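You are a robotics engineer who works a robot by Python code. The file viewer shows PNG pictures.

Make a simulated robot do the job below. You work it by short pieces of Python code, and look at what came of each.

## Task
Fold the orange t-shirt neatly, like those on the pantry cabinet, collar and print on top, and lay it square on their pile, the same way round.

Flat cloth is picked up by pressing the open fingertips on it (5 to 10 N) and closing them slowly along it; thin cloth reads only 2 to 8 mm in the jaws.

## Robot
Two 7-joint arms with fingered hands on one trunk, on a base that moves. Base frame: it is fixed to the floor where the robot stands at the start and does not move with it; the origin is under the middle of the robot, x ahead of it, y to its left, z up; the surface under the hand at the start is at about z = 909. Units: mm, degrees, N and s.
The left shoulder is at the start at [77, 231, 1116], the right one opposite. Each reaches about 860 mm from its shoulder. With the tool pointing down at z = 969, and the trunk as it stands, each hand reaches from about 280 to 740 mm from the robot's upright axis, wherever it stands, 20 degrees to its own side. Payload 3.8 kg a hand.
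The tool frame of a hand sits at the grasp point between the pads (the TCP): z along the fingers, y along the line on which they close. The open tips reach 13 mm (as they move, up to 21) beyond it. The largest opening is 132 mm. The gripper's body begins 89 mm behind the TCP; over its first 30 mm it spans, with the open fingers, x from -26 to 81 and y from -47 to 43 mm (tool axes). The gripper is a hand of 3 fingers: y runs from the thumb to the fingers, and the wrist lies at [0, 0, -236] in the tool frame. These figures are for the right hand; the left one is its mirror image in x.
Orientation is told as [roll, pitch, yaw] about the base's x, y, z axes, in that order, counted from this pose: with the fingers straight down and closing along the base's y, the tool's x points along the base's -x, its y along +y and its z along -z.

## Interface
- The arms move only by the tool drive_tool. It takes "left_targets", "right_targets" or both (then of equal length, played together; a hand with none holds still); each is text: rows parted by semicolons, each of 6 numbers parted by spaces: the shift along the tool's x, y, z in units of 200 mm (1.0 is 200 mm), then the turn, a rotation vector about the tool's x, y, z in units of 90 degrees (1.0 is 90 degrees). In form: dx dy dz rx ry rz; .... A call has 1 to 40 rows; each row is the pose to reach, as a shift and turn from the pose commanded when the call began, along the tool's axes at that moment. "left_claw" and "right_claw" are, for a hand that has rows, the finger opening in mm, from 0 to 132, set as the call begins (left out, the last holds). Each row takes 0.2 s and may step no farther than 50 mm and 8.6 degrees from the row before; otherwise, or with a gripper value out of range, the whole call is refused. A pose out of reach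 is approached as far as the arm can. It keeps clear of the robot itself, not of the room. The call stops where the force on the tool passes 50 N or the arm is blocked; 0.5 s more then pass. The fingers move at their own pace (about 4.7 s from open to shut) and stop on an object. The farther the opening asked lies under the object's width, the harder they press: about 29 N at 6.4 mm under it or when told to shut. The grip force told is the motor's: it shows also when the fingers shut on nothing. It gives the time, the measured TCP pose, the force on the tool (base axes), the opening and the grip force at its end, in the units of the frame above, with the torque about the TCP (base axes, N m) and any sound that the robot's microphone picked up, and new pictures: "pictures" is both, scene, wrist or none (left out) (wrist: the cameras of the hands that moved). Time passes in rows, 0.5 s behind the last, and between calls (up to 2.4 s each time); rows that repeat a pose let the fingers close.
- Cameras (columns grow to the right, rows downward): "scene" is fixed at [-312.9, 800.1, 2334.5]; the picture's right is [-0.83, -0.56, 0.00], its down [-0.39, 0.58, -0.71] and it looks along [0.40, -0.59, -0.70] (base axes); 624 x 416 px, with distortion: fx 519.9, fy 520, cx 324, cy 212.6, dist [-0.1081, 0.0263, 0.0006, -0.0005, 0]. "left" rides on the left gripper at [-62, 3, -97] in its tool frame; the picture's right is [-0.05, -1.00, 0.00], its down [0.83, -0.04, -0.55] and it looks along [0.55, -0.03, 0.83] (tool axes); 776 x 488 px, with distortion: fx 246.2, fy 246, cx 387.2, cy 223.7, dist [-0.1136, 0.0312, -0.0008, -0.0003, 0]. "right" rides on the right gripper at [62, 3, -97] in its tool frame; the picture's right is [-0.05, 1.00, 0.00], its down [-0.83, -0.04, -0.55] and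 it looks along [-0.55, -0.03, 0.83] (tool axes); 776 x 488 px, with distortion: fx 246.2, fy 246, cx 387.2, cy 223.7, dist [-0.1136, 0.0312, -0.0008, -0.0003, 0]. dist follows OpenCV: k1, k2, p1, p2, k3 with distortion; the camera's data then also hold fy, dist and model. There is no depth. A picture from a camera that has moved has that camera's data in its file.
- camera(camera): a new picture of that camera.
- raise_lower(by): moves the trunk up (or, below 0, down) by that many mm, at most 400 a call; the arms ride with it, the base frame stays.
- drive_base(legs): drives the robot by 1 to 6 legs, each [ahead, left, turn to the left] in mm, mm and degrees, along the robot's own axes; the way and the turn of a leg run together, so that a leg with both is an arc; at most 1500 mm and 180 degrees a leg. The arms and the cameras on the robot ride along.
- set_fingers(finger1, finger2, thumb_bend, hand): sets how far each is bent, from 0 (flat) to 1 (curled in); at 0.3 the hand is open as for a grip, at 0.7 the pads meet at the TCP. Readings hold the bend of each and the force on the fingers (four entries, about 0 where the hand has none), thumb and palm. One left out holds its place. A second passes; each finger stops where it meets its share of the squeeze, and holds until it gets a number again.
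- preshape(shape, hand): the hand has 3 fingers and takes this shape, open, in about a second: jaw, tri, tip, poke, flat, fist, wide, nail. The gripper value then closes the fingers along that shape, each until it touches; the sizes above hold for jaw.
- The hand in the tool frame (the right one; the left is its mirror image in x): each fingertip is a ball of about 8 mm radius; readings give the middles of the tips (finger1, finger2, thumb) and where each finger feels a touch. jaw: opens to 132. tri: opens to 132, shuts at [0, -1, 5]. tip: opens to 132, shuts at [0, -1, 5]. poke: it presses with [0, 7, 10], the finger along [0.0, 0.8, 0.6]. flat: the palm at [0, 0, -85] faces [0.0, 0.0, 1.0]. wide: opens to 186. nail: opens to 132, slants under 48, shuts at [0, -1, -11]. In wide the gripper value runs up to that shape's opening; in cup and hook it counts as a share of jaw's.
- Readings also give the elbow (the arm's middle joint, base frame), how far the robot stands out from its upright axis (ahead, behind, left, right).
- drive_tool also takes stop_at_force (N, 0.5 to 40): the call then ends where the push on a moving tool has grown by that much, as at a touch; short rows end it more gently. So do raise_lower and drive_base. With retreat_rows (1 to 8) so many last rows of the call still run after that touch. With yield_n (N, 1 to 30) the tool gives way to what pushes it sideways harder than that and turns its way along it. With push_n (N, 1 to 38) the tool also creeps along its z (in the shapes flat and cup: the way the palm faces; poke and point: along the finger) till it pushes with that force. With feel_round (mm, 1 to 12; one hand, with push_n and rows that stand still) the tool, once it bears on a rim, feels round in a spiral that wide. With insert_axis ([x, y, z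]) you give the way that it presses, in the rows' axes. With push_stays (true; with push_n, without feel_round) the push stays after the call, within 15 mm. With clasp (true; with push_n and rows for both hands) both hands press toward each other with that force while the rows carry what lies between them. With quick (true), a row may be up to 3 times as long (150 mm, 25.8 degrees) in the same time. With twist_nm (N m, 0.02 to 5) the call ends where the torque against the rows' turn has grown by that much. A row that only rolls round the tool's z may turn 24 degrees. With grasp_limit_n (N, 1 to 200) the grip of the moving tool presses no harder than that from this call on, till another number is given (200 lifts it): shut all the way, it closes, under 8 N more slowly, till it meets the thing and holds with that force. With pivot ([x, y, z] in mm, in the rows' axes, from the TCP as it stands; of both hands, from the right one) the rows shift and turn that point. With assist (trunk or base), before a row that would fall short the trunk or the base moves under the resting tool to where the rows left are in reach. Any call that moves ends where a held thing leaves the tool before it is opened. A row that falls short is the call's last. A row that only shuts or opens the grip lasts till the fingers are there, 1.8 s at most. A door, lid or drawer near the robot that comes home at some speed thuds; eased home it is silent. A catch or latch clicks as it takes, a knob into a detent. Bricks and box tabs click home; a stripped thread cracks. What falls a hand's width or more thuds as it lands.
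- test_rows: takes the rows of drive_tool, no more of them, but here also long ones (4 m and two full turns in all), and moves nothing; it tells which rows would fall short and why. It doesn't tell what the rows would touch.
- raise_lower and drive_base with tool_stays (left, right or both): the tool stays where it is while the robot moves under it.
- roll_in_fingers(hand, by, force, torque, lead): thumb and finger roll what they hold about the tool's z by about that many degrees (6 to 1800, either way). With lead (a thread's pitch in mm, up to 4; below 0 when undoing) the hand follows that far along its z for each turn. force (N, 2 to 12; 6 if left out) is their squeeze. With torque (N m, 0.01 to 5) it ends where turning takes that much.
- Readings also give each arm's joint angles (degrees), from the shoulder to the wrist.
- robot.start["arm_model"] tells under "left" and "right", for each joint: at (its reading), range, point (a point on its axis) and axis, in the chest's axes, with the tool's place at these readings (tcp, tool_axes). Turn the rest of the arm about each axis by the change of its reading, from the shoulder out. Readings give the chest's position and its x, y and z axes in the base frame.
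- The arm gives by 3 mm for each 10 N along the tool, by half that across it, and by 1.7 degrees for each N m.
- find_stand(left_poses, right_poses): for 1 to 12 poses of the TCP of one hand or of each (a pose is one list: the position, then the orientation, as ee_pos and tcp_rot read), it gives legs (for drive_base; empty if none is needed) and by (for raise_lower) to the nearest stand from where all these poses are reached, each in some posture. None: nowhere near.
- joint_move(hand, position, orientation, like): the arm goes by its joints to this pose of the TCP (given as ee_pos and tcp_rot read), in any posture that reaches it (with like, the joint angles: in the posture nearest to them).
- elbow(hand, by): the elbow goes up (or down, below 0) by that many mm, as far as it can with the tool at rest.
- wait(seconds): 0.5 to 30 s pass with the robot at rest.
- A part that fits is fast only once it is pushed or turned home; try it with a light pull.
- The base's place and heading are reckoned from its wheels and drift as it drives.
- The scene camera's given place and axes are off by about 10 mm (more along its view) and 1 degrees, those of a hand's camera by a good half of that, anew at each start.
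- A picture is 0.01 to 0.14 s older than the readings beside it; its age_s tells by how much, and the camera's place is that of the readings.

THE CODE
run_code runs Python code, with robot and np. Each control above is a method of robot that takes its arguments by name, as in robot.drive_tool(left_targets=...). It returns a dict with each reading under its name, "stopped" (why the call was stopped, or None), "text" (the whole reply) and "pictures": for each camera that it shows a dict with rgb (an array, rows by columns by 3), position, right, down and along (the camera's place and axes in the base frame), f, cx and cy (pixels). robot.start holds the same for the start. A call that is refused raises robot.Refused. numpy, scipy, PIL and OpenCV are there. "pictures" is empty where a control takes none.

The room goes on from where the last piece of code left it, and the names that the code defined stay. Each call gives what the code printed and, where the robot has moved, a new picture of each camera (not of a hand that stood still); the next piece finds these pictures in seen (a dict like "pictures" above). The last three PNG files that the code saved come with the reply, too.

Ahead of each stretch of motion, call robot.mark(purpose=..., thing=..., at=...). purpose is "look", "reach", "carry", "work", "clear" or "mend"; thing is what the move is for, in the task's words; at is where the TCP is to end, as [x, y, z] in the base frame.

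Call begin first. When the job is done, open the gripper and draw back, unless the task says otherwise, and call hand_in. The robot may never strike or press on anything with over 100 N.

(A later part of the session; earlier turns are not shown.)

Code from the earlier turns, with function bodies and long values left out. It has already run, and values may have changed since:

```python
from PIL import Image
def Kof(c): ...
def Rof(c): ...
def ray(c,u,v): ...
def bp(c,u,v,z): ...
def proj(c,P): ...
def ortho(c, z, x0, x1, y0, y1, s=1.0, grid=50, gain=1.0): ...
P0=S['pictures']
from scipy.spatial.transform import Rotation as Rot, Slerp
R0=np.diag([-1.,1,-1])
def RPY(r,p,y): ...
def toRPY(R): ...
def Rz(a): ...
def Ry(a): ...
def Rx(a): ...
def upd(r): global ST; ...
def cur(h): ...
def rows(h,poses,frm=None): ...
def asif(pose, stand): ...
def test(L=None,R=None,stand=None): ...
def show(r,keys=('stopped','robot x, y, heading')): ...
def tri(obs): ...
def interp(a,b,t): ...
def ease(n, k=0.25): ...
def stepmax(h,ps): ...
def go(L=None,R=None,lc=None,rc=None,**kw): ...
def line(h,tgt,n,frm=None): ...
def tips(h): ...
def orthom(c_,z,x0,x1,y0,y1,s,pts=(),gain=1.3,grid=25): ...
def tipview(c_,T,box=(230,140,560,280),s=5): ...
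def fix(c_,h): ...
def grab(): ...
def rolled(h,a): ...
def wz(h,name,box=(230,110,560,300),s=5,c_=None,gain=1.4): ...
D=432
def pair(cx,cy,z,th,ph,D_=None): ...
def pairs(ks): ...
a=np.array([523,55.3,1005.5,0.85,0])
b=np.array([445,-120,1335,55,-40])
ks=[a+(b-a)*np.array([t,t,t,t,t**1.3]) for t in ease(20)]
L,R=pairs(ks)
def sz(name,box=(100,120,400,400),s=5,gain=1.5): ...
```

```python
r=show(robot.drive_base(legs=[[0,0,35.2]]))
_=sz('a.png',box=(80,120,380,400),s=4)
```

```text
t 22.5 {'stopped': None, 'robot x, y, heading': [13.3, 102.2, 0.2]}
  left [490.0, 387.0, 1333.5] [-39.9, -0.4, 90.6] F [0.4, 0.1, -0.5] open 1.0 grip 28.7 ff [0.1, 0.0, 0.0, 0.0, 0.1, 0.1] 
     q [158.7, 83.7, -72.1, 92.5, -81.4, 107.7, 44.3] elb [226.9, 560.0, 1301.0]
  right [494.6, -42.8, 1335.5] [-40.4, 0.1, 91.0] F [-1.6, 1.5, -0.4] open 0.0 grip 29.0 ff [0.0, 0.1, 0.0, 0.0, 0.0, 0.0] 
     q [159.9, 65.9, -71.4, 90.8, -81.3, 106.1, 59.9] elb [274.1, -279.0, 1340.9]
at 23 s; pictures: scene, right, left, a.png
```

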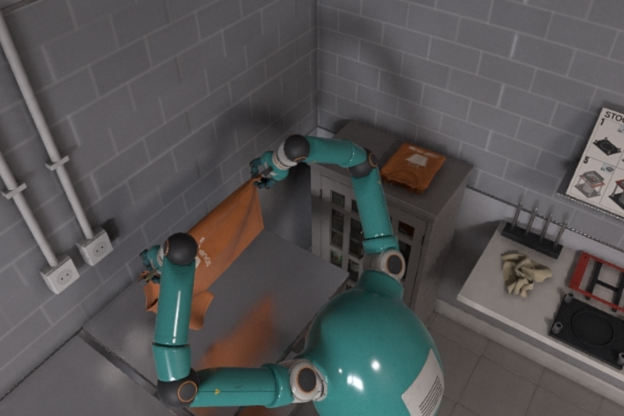

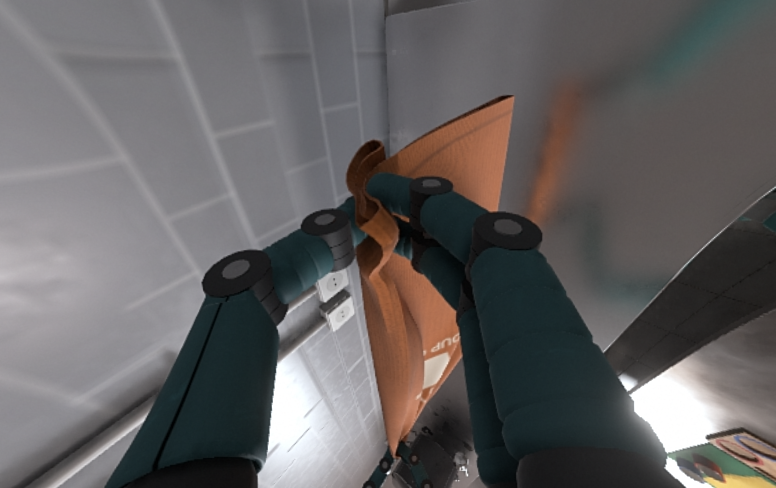

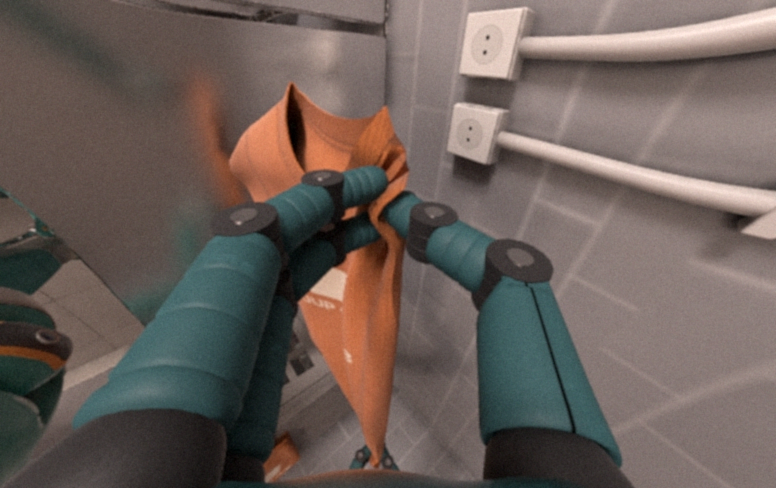

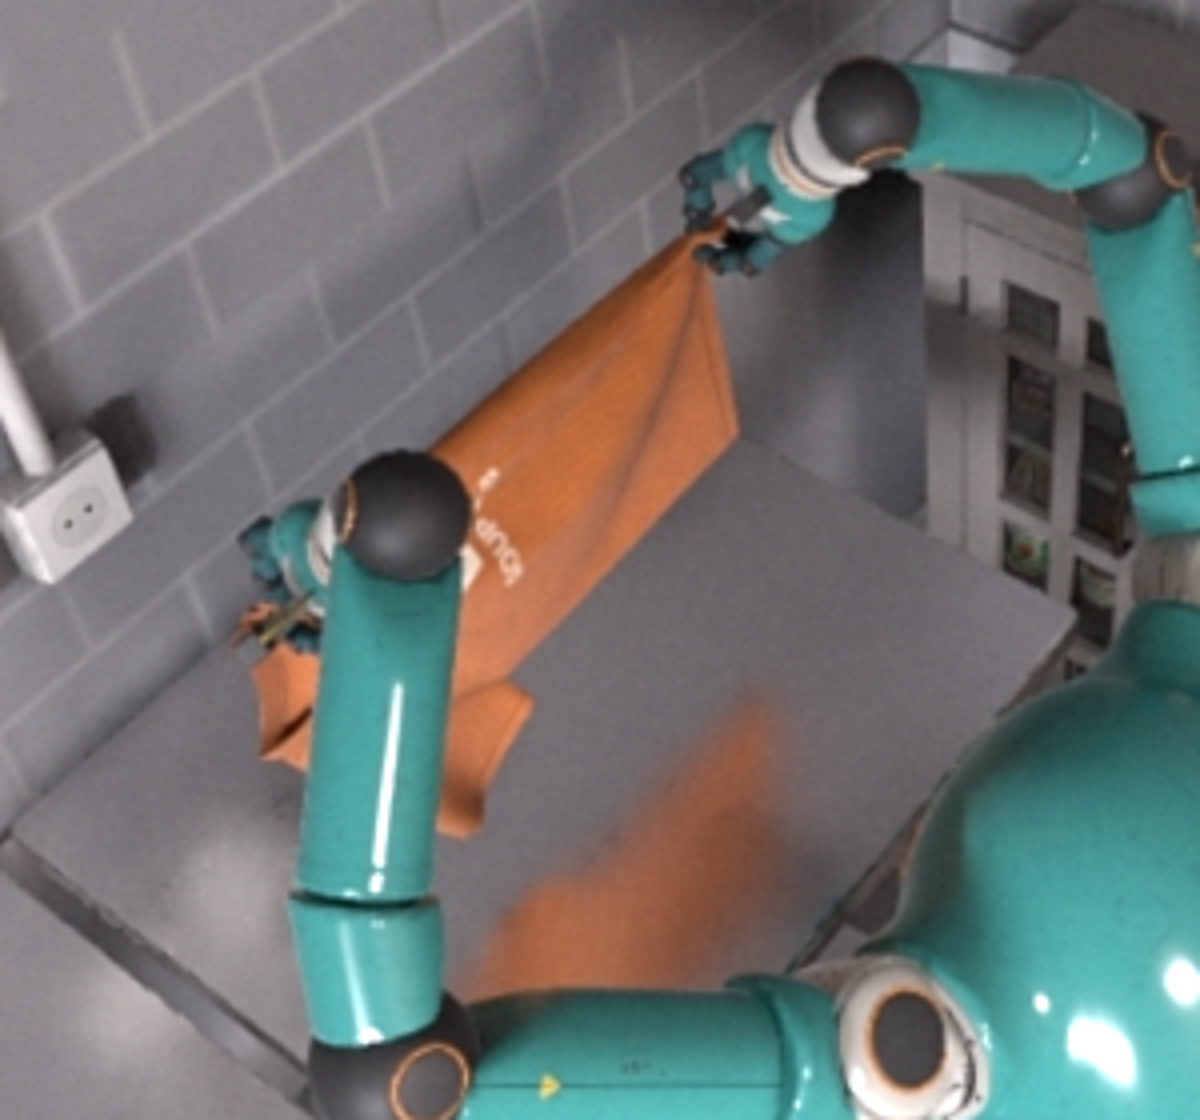

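```python
from scipy.optimize import least_squares
P3=grab()
cp=[((289,-30,912),(311.2,297.0)),((795,97,913),(180.8,257)),((670,444,912),(132.5,339.2)),((573,-72,912),(255.3,255.3)),((588,-29,912),(245.3,259.8)),((243,-194,909),(348.7,272.8)),
    ((651,113,914),(100+650/6-.5,200+465/6-.5)),((651,201,914),(100+538/6-.5,200+565/6-.5)),((853,507,909),(248/3-.5,983/3-.5))]
c0=P0['scene']
def camadj(c_,x):
    c2=dict(c_); Q=Rot.from_rotvec(x[:3],degrees=True).as_matrix()
    for k in('right','down','along'): c2[k]=Q@np.array(c_[k])
    c2['position']=np.array(c_['position'])+x[3:]; return c2
def res(x):
    c2=camadj(c0,x); return np.concatenate([(proj(c2,np.array(P,float))-uv)/0.8 for P,uv in cp]+[x[:3]/0.8,x[3:]/10])
sol=least_squares(res,np.zeros(6)); XS=sol.x; print(np.round(XS,2),np.round(sol.fun[:18]*.8,1))
def grab(): return {k:(fix(v,k) if k!='scene' else camadj(v,XS)) for k,v in seen.items()}
def cam(n):
    v=robot.camera(camera=n)['pictures'][n]; return fix(v,n) if n!='scene' else camadj(v,XS)
cs=cam('scene')
print('hem corner',tri([(cs,80+738/4-.5,120+433/4-.5),(P3['right'],514,97)]))
def onx(c_,u,v,x): d=ray(c_,u,v); o=np.array(c_['position']); return o+d*(x-o[0])/d[0]
for x in (485,505,525): print(x,'sleeve low',np.round(onx(cs,80+470/4-.5,120+835/4-.5,x)),'sleeve corner',np.round(onx(cs,80+533/4-.5,120+703/4-.5,x)))
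print('neck',tri([(cs,80+263/4-.5,120+760/4-.5),(P3['left'],291,83)]))
_=wz('left','a.png',box=(180,50,480,350),s=4,c_=P3['left']);_=wz('right','b.png',box=(300,70,600,370),s=4,c_=P3['right'])
```

```text
[ 2.200e-01  1.500e-01  2.000e-02 -2.638e+01  2.140e+01  3.083e+01] [ 1.4  0.4 -0.1 -0.3 -0.4  1.5  0.9 -1.1  0.2 -0.   0.9  0.1 -1.8 -0.1
 -0.5 -0.3 -0.4 -0.4]
hem corner (array([ 513.16796316,  -68.6783192 , 1090.73998841]), [array([0.3, 0.1]), array([-1.1,  0.4])])
485 sleeve low [485. 314. 986.] sleeve corner [ 485.  225. 1059.]
505 sleeve low [505. 302. 953.] sleeve corner [ 505.  211. 1027.]
525 sleeve low [525. 289. 919.] sleeve corner [525. 196. 996.]
neck (array([ 499.55575208,  436.78192396, 1220.13190105]), [array([ 0.5, -0.1]), array([ 1.2, -1.8])])
at 24 s; pictures: a.png, b.png
```

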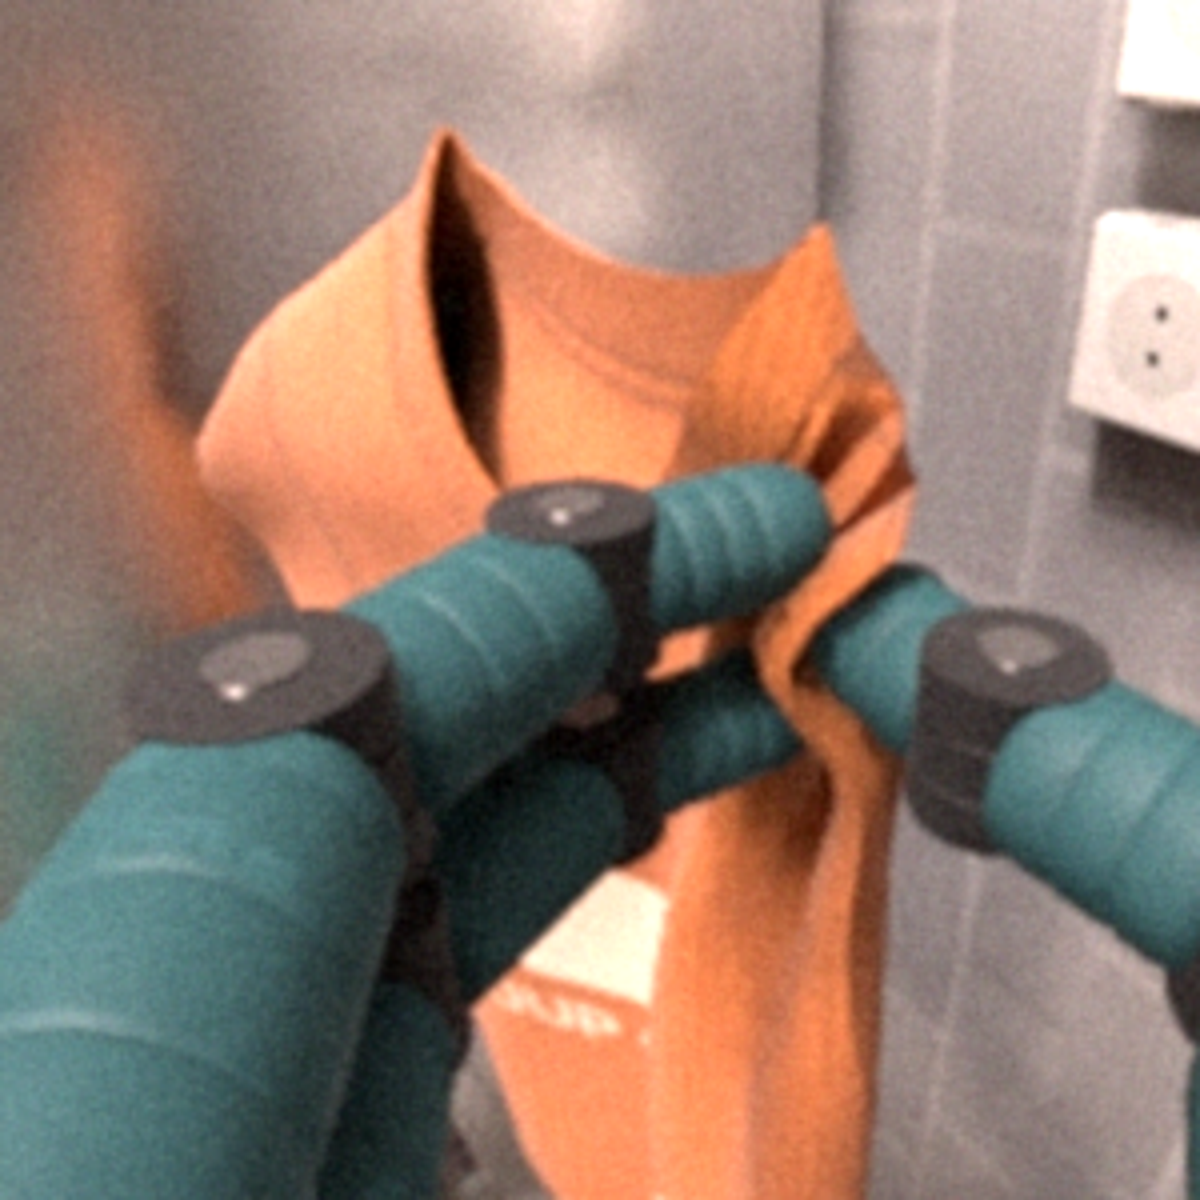

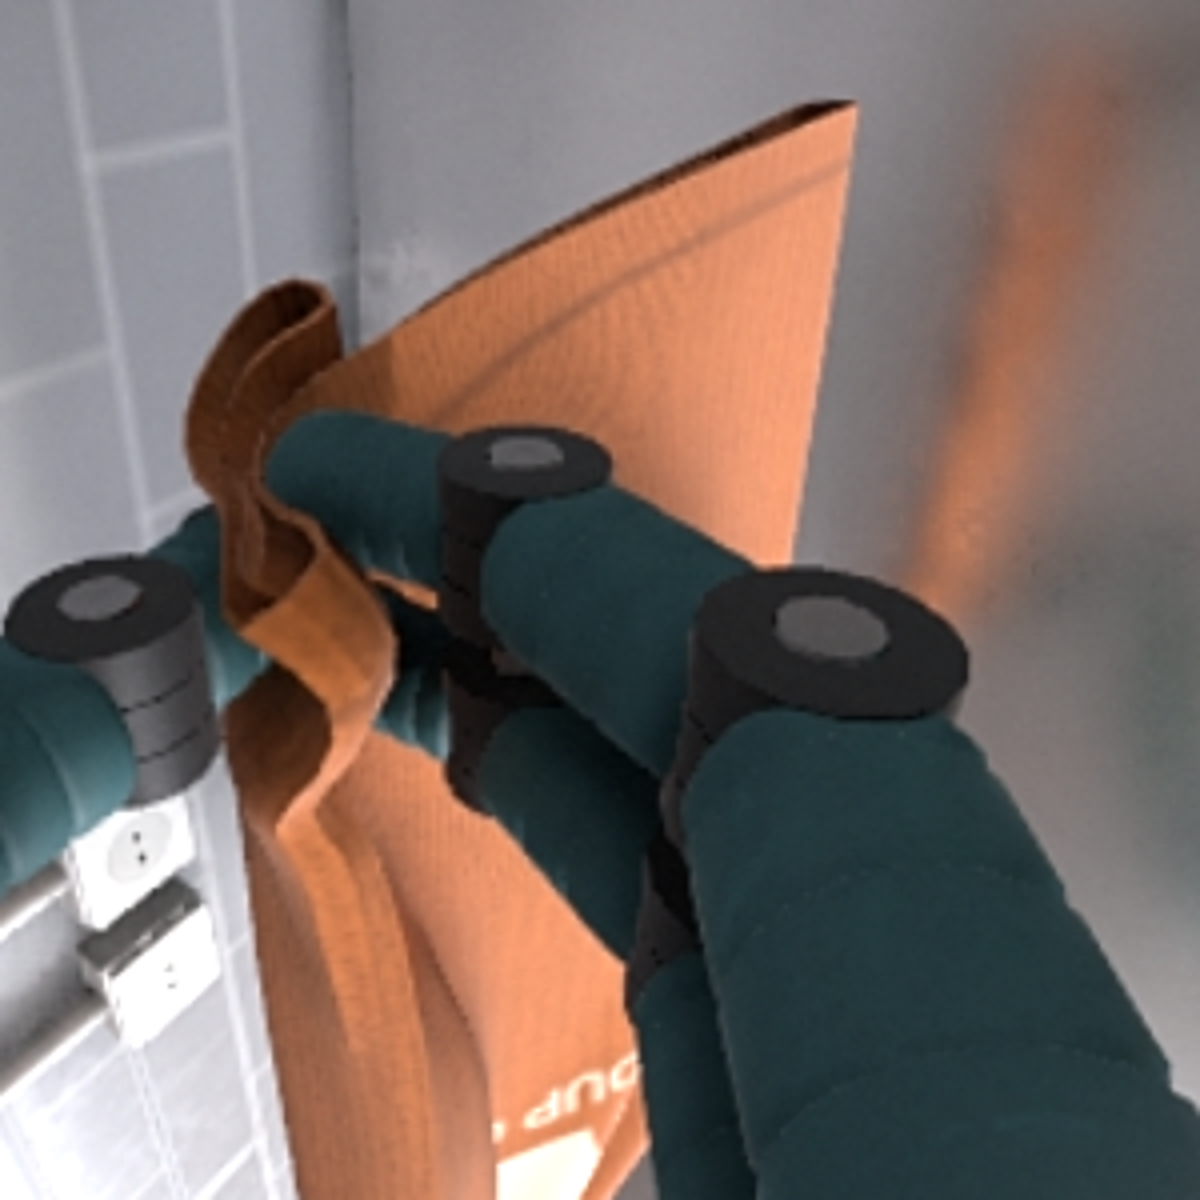

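```python
from scipy.interpolate import PchipInterpolator, CubicSpline
D=433
def spline(keys,n,k=0.2,w=None):
    K=np.array(keys,float); w=np.array(w if w is not None else [1,1,1]+[0]*(K.shape[1]-3))
    s=np.r_[0,np.cumsum(np.linalg.norm(np.diff(K,axis=0)*w,axis=1))]; f=PchipInterpolator(s,K)
    return [f(min(t,1)*s[-1]) for t in ease(n,k)]
ks=spline([[492,172,1334.5,90.6,-40],[570,150,1322,90,-42],[612,140,1290,90,-42],[590,140,1255,90,-38],[480,140,1165,90,-20],[375,140,1070,90,0]],28)
L,R=pairs(ks); print(stepmax('left',L),stepmax('right',R)); t=test(L,R); print(t)
if 'every row' in t:
    robot.mark(purpose='work',thing='orange t-shirt',at=[375,356,1070])
    r=go(L,R); _=sz('a.png',box=(100,170,360,400),s=5)
```

```text
(np.float64(23.80091253779959), np.float64(2.879511981897015)) (np.float64(23.800912537799583), np.float64(2.879511981897015))
every row is in reach
left fingertips at the last pose, as now bent (base frame): [[370.0, 368.0, 1065.0], [370.0, 344.0, 1066.0], [385.0, 356.0, 1067.0]]
right fingertips at the last pose, as now bent (base frame): [[372.0, -89.0, 1066.0], [371.0, -65.0, 1065.0], [384.0, -77.0, 1066.0]]
t 29.7 {'stopped': None}
  left [375.5, 356.3, 1070.2] [-0.2, -0.2, 89.9] F [0.2, -0.6, -0.3] open 0.9 grip 29.0 ff [0.0, 0.0, 0.0, 0.1, 0.0, 0.0] 
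     q [137.7, 93.9, -78.8, 124.5, -56.7, 100.6, 62.9] elb [221.0, 603.0, 1236.0]
  right [375.2, -76.7, 1070.3] [-0.1, 0.1, 90.0] F [0.0, 0.5, 0.2] open 0.0 grip 29.1 ff [0.1, 0.0, 0.1, 0.1, 0.0, 0.0] 
     q [138.0, 80.5, -76.1, 123.9, -55.2, 96.9, 76.4] elb [282.1, -356.0, 1254.1]
at 30 s; pictures: scene, right, left, a.png
```

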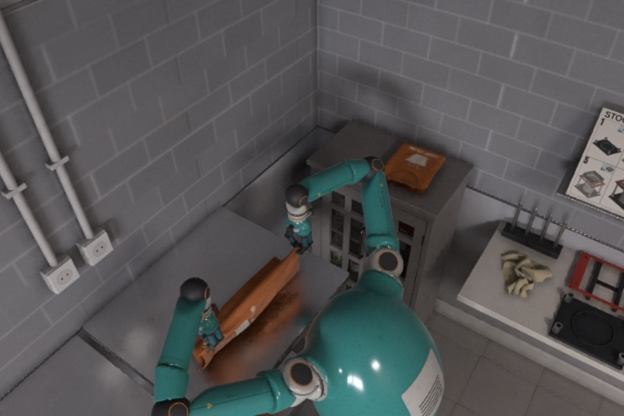

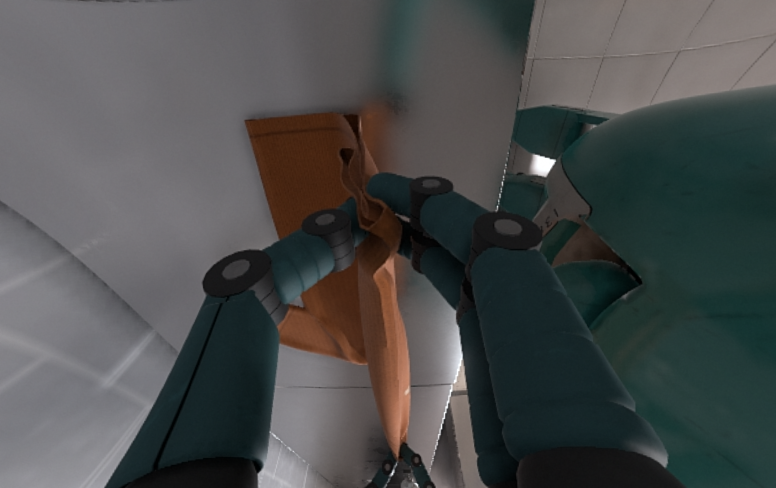

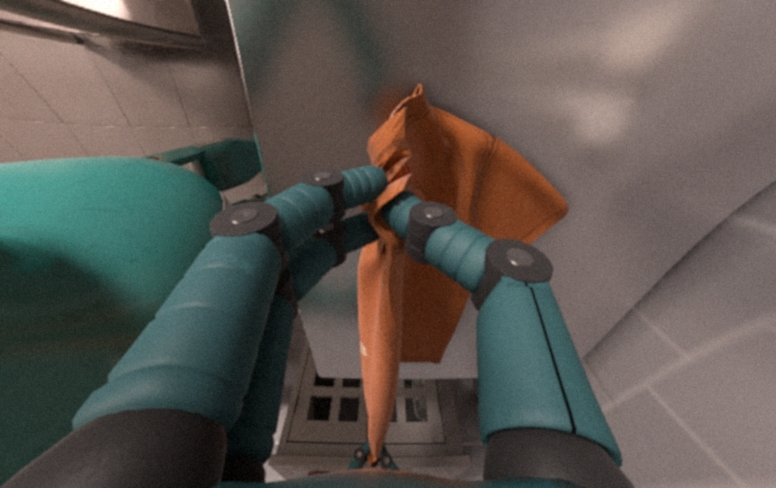

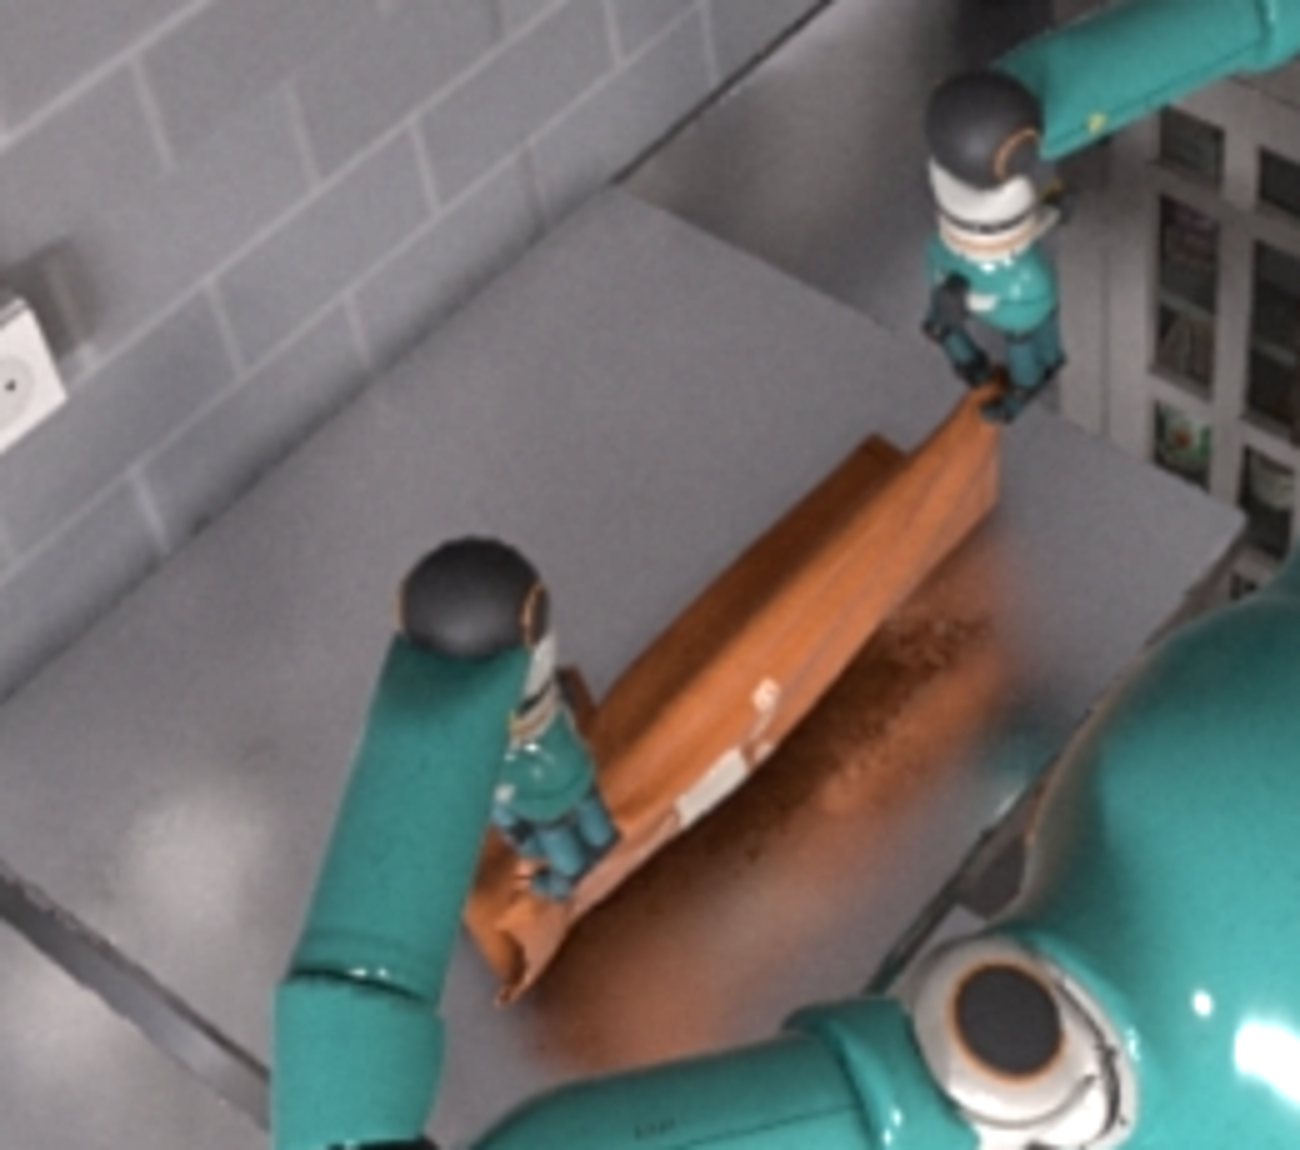

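```python
P4=grab()
orthom(P4['left'],912,250,700,-200,500,2,grid=25,gain=1.6).save('a.png'); orthom(P4['right'],912,250,700,-200,500,2,grid=25,gain=1.6).save('b.png')
_=wz('right','c.png',box=(220,90,480,390),s=4,c_=P4['right'],gain=1.8)
print(bp(P4['right'],245.5,120.5,912),bp(P4['left'],569,209,912),bp(P4['left'],439,362,912))
```

```text
[516.23849279 -99.76061358 912.        ] [617.17177281 278.85614413 912.        ] [ 513.53408843 -106.95653933  912.        ]
at 30 s; pictures: a.png, b.png, c.png
```

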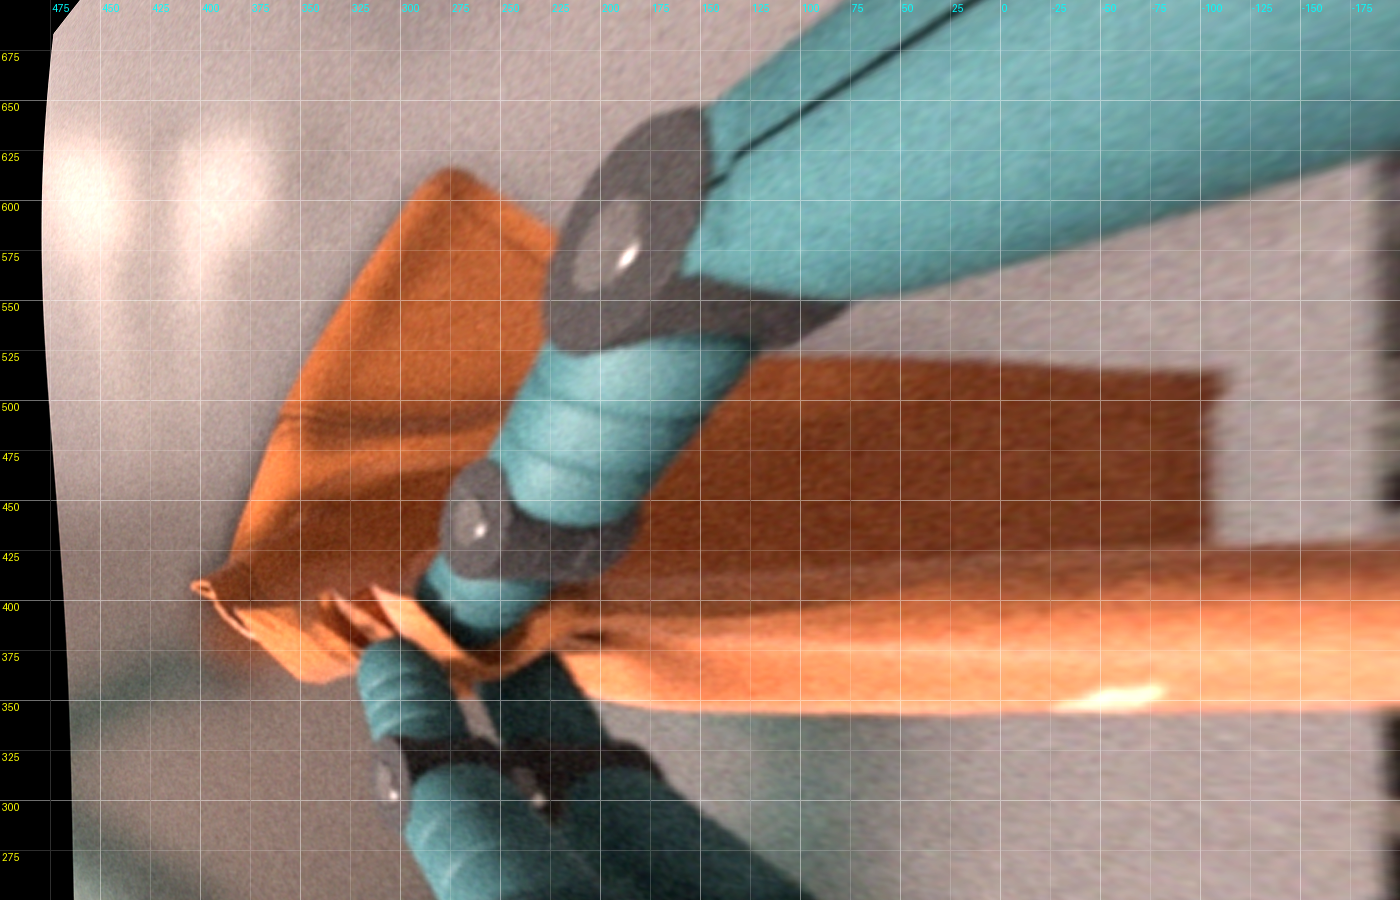

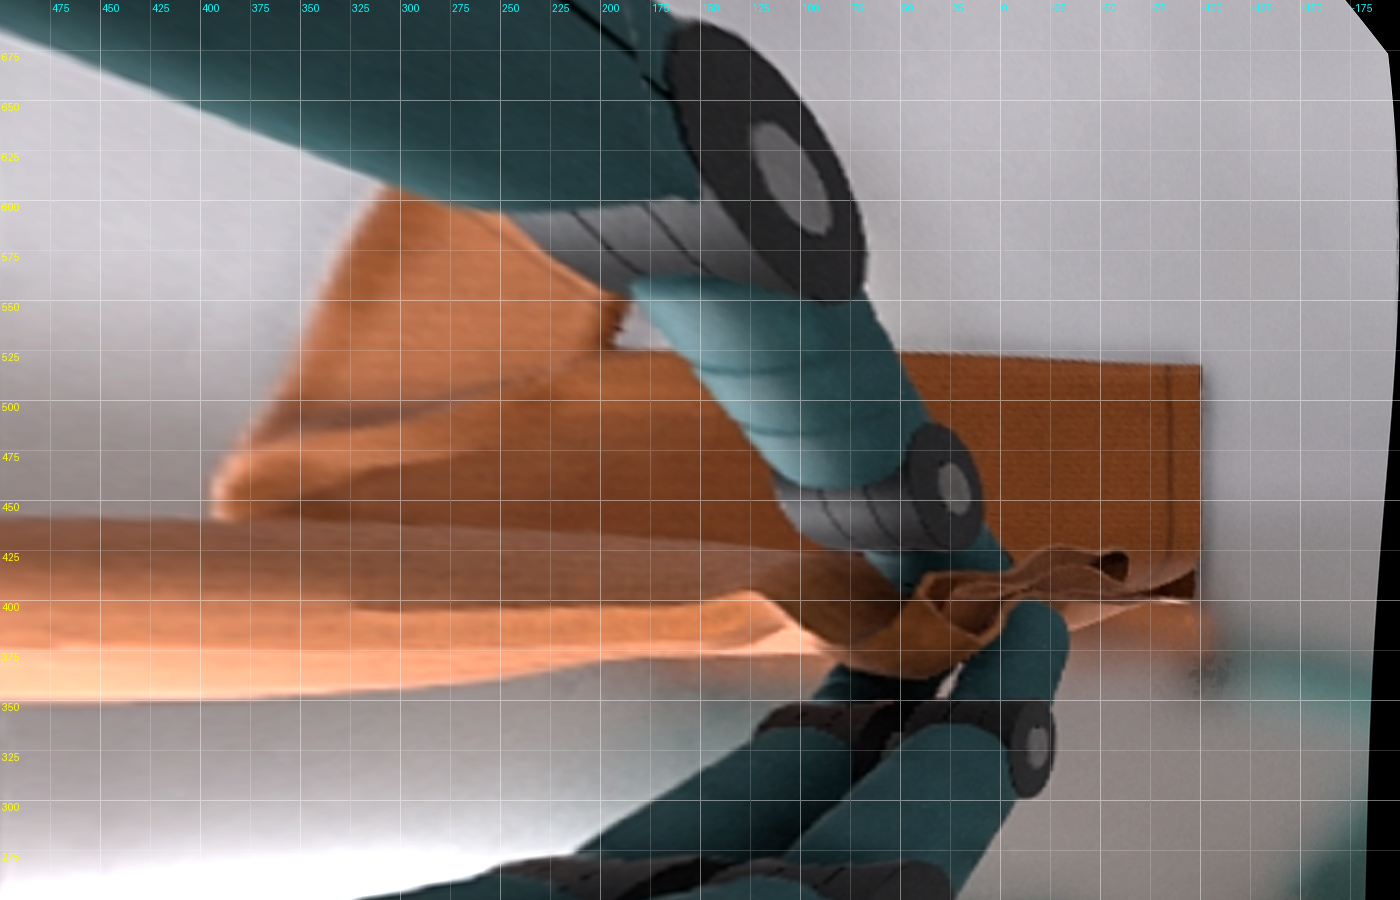

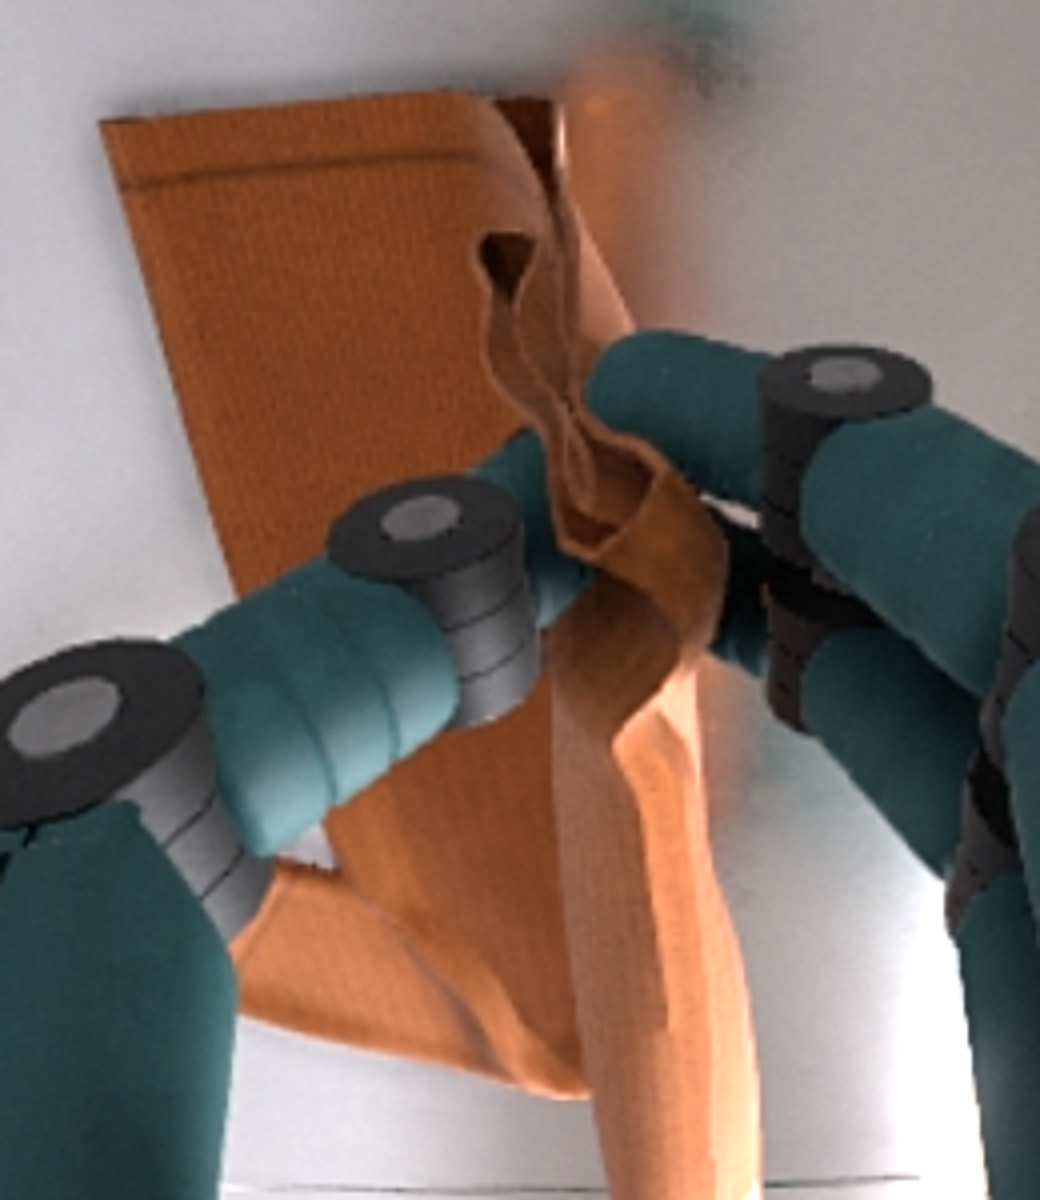

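```python
ks=spline([[375,140,1070,90,0],[405,140,1092,90,0],[440,140,1096,90,2],[490,140,1066,90,8],[535,140,1020,90,14]],14)
L,R=pairs(ks); print(stepmax('left',L),stepmax('right',R)); t=test(L,R); print(t)
if 'every row' in t:
    robot.mark(purpose='work',thing='orange t-shirt',at=[600,356,935])
    r=go(L,R)
    P5={k:cam(k) for k in('left','right','scene')}
    orthom(P5['left'],914,300,750,-200,500,2,grid=25,gain=1.6).save('a.png'); orthom(P5['right'],914,300,750,-200,500,2,grid=25,gain=1.6).save('b.png')
    _=sz('c.png',box=(100,170,360,400),s=5)
```

```text
(np.float64(17.934181330156242), np.float64(1.8869604776183462)) (np.float64(17.934181330156242), np.float64(1.8869604776183462))
every row is in reach
left fingertips at the last pose, as now bent (base frame): [[528.0, 369.0, 1016.0], [528.0, 345.0, 1016.0], [542.0, 357.0, 1014.0]]
right fingertips at the last pose, as now bent (base frame): [[531.0, -88.0, 1016.0], [529.0, -64.0, 1015.0], [542.0, -76.0, 1013.0]]
t 33.6 {'stopped': None}
  left [534.2, 357.4, 1018.8] [14.2, 0.4, 90.0] F [0.1, -0.6, 0.4] open 0.9 grip 30.0 ff [0.1, 0.1, 0.0, 0.0, 0.0, 0.1] 
     q [127.6, 68.6, -88.0, 79.0, -61.9, 105.7, 39.1] elb [339.9, 515.9, 1214.1]
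  right [535.2, -75.9, 1019.1] [14.1, 0.0, 90.1] F [0.2, 0.8, 0.4] open 0.0 grip 28.5 ff [0.1, 0.0, 0.0, 0.1, 0.0, 0.0] 
     q [126.8, 59.7, -83.1, 78.5, -61.7, 105.3, 49.1] elb [371.1, -272.9, 1209.0]
at 34 s; pictures: scene, right, left, a.png, b.png, c.png
```

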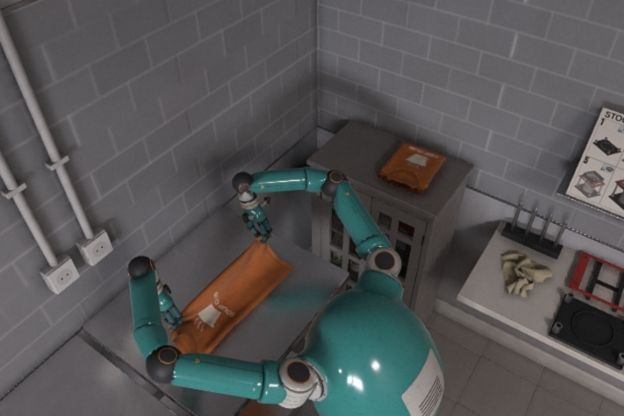

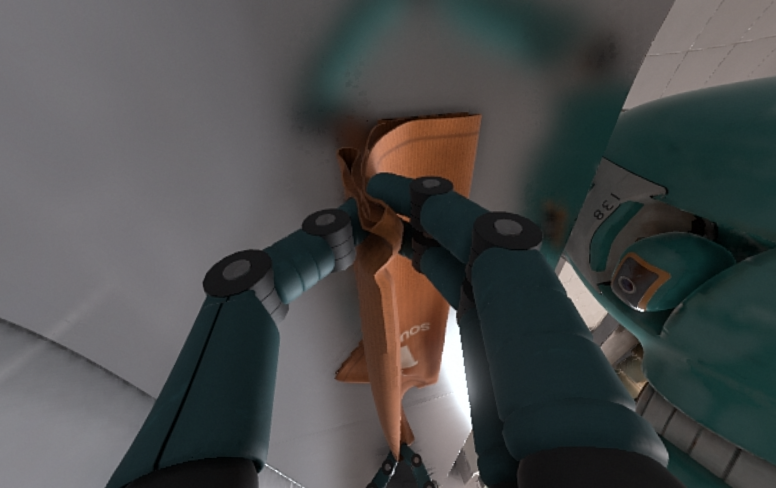

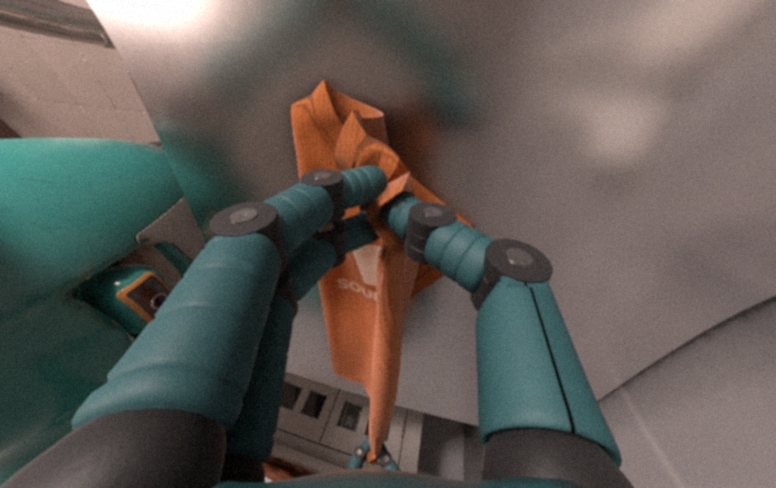

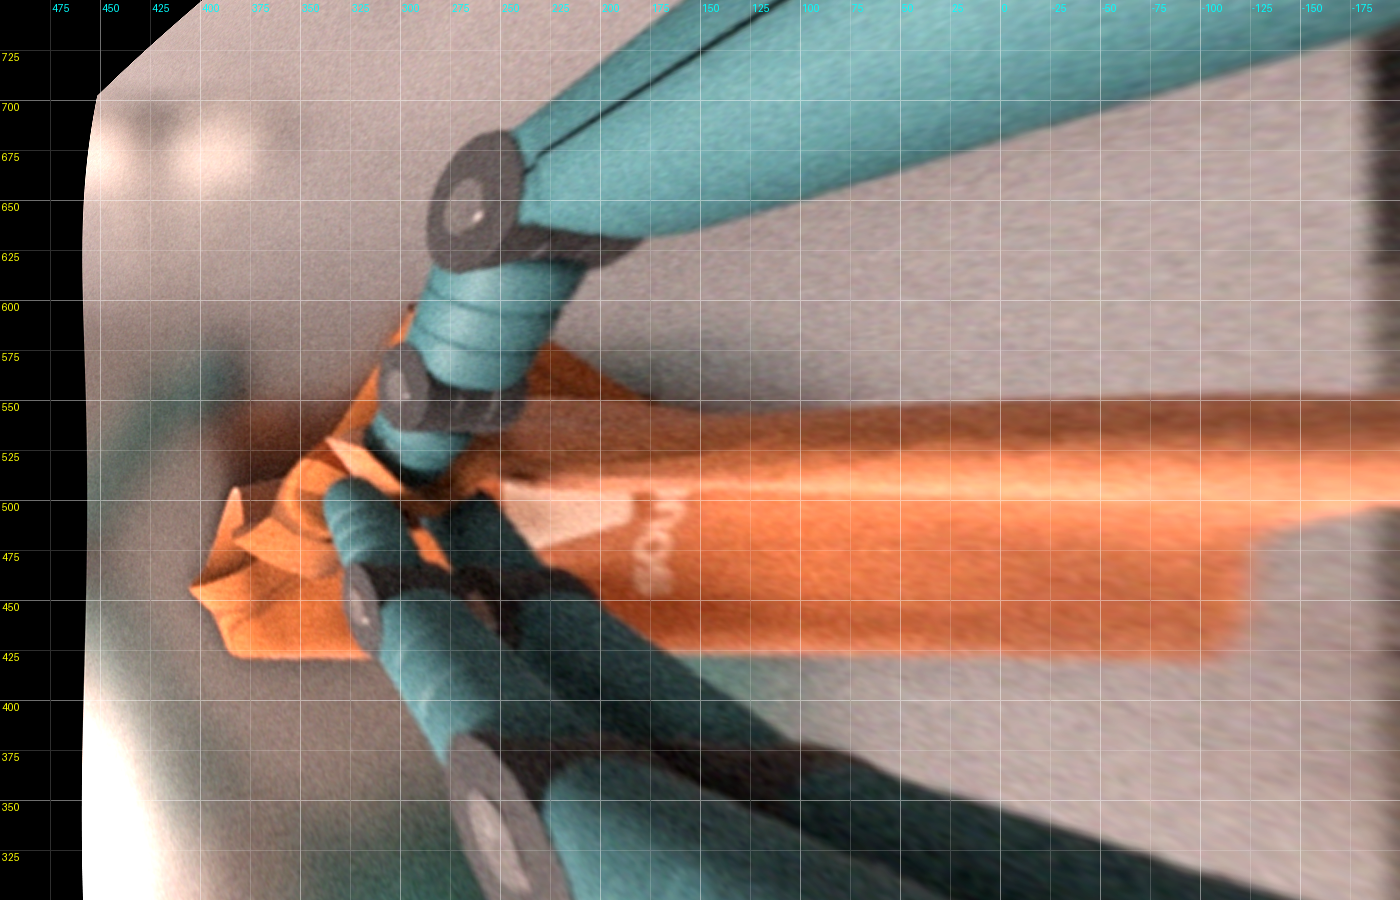

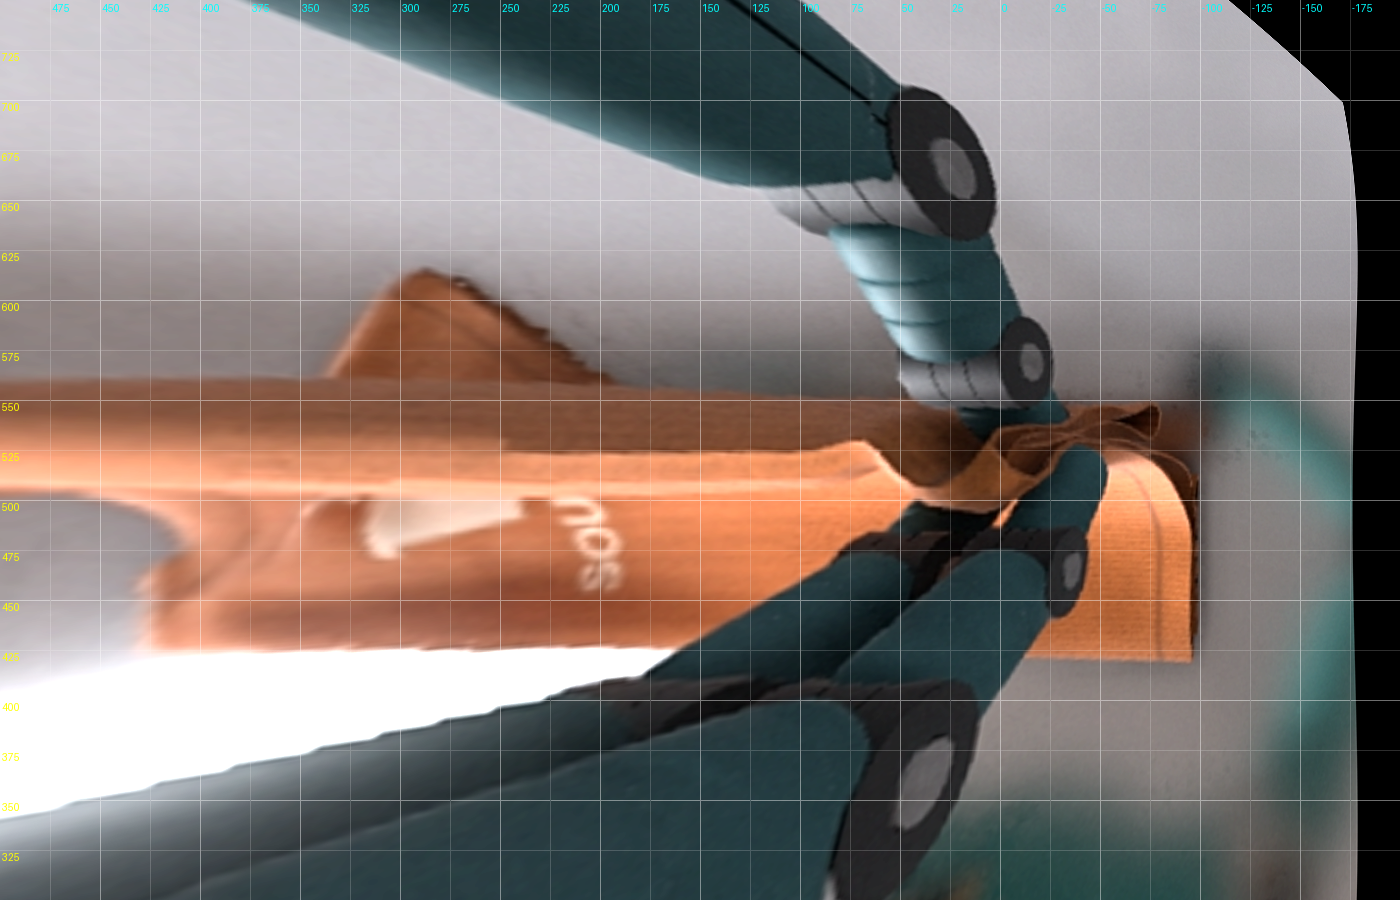

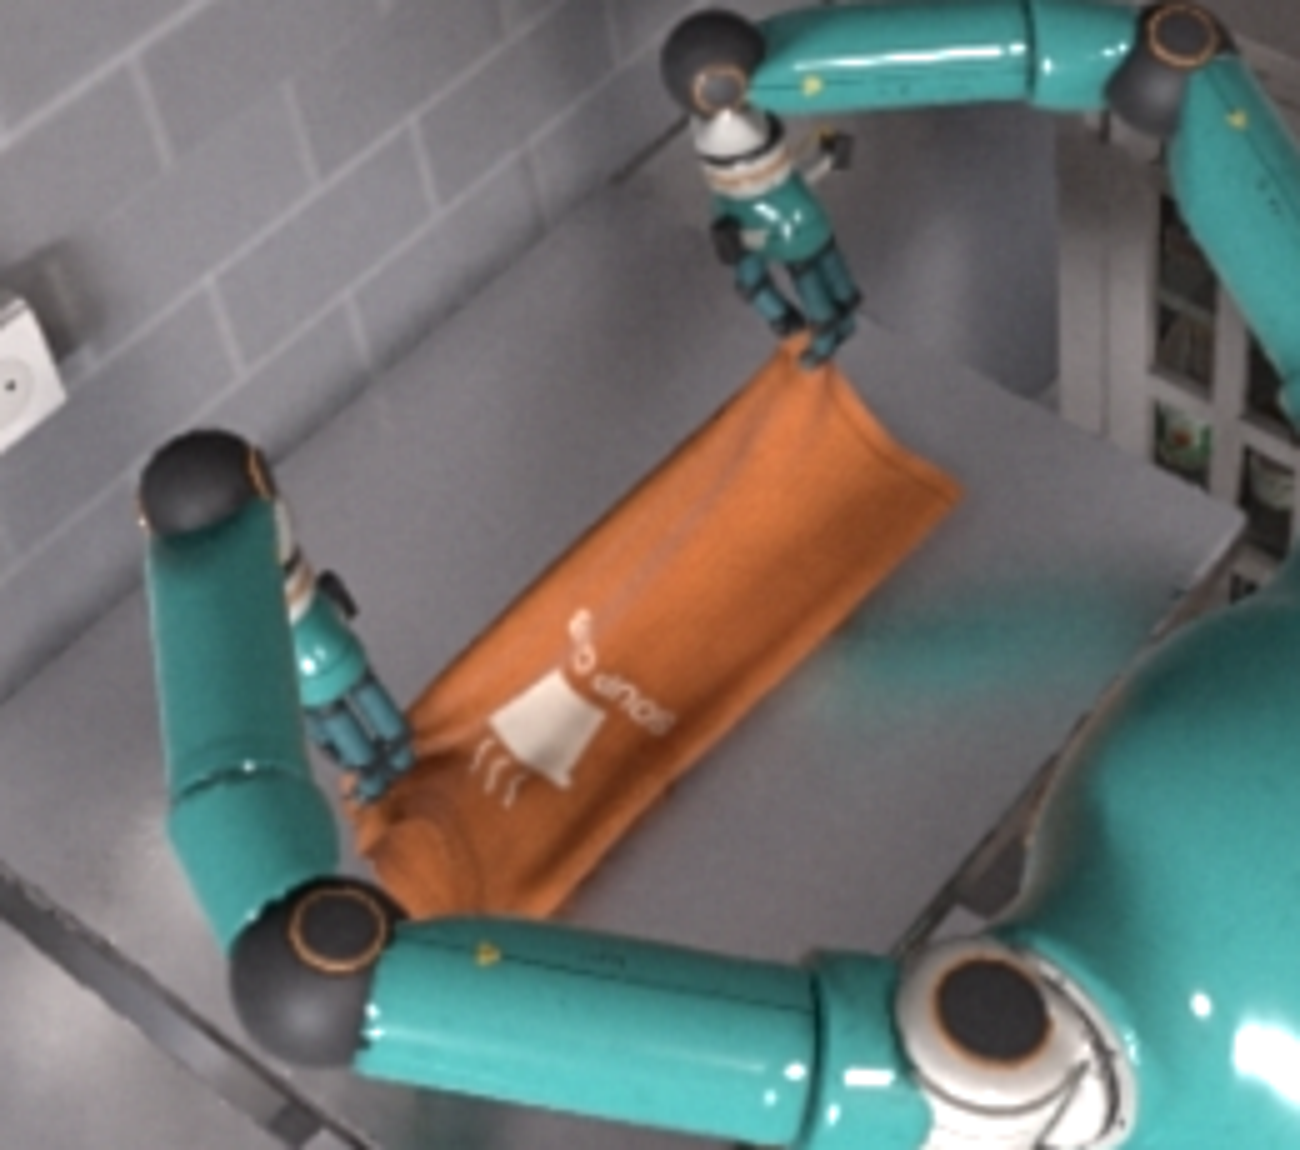

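```python
ks=spline([[535,140.5,1019,90,14],[546,140.5,992,90,15],[562,140.5,970,90,15],[584,140.5,948,90,14],[601,140.5,934,90,12]],11)
L,R=pairs(ks); t=test(L,R); print(t)
if 'every row' in t:
    r=go(L,R)
    P6={k:cam(k) for k in('left','right','scene')}
    orthom(P6['left'],920,350,700,-150,450,2,grid=25,gain=1.6).save('a.png'); orthom(P6['right'],920,350,700,-150,450,2,grid=25,gain=1.6).save('b.png')
    orthom(P6['scene'],920,350,700,-150,450,2,grid=25,gain=1.6).save('c.png')
```

```text
every row is in reach
left fingertips at the last pose, as now bent (base frame): [[595.0, 369.0, 931.0], [595.0, 345.0, 931.0], [609.0, 357.0, 930.0]]
right fingertips at the last pose, as now bent (base frame): [[597.0, -89.0, 931.0], [595.0, -65.0, 929.0], [608.0, -77.0, 929.0]]
t 36.7 {'stopped': None}
  left [601.3, 356.9, 934.6] [12.0, -0.4, 90.1] F [-0.1, -0.5, 0.3] open 0.9 grip 28.9 ff [0.1, 0.1, 0.0, 0.0, 0.0, 0.0] 
     q [119.3, 58.4, -89.6, 63.7, -68.8, 98.3, 30.3] elb [377.8, 478.9, 1170.0]
  right [600.7, -76.4, 934.3] [12.0, -0.2, 90.0] F [-0.2, 0.8, 1.5] open 0.0 grip 28.9 ff [0.0, 0.0, 0.1, 0.0, 0.0, 0.1] 
     q [119.1, 51.1, -85.4, 63.9, -69.3, 98.4, 39.0] elb [399.0, -240.0, 1163.0]
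at 37 s; pictures: scene, right, left, a.png, b.png, c.png
```

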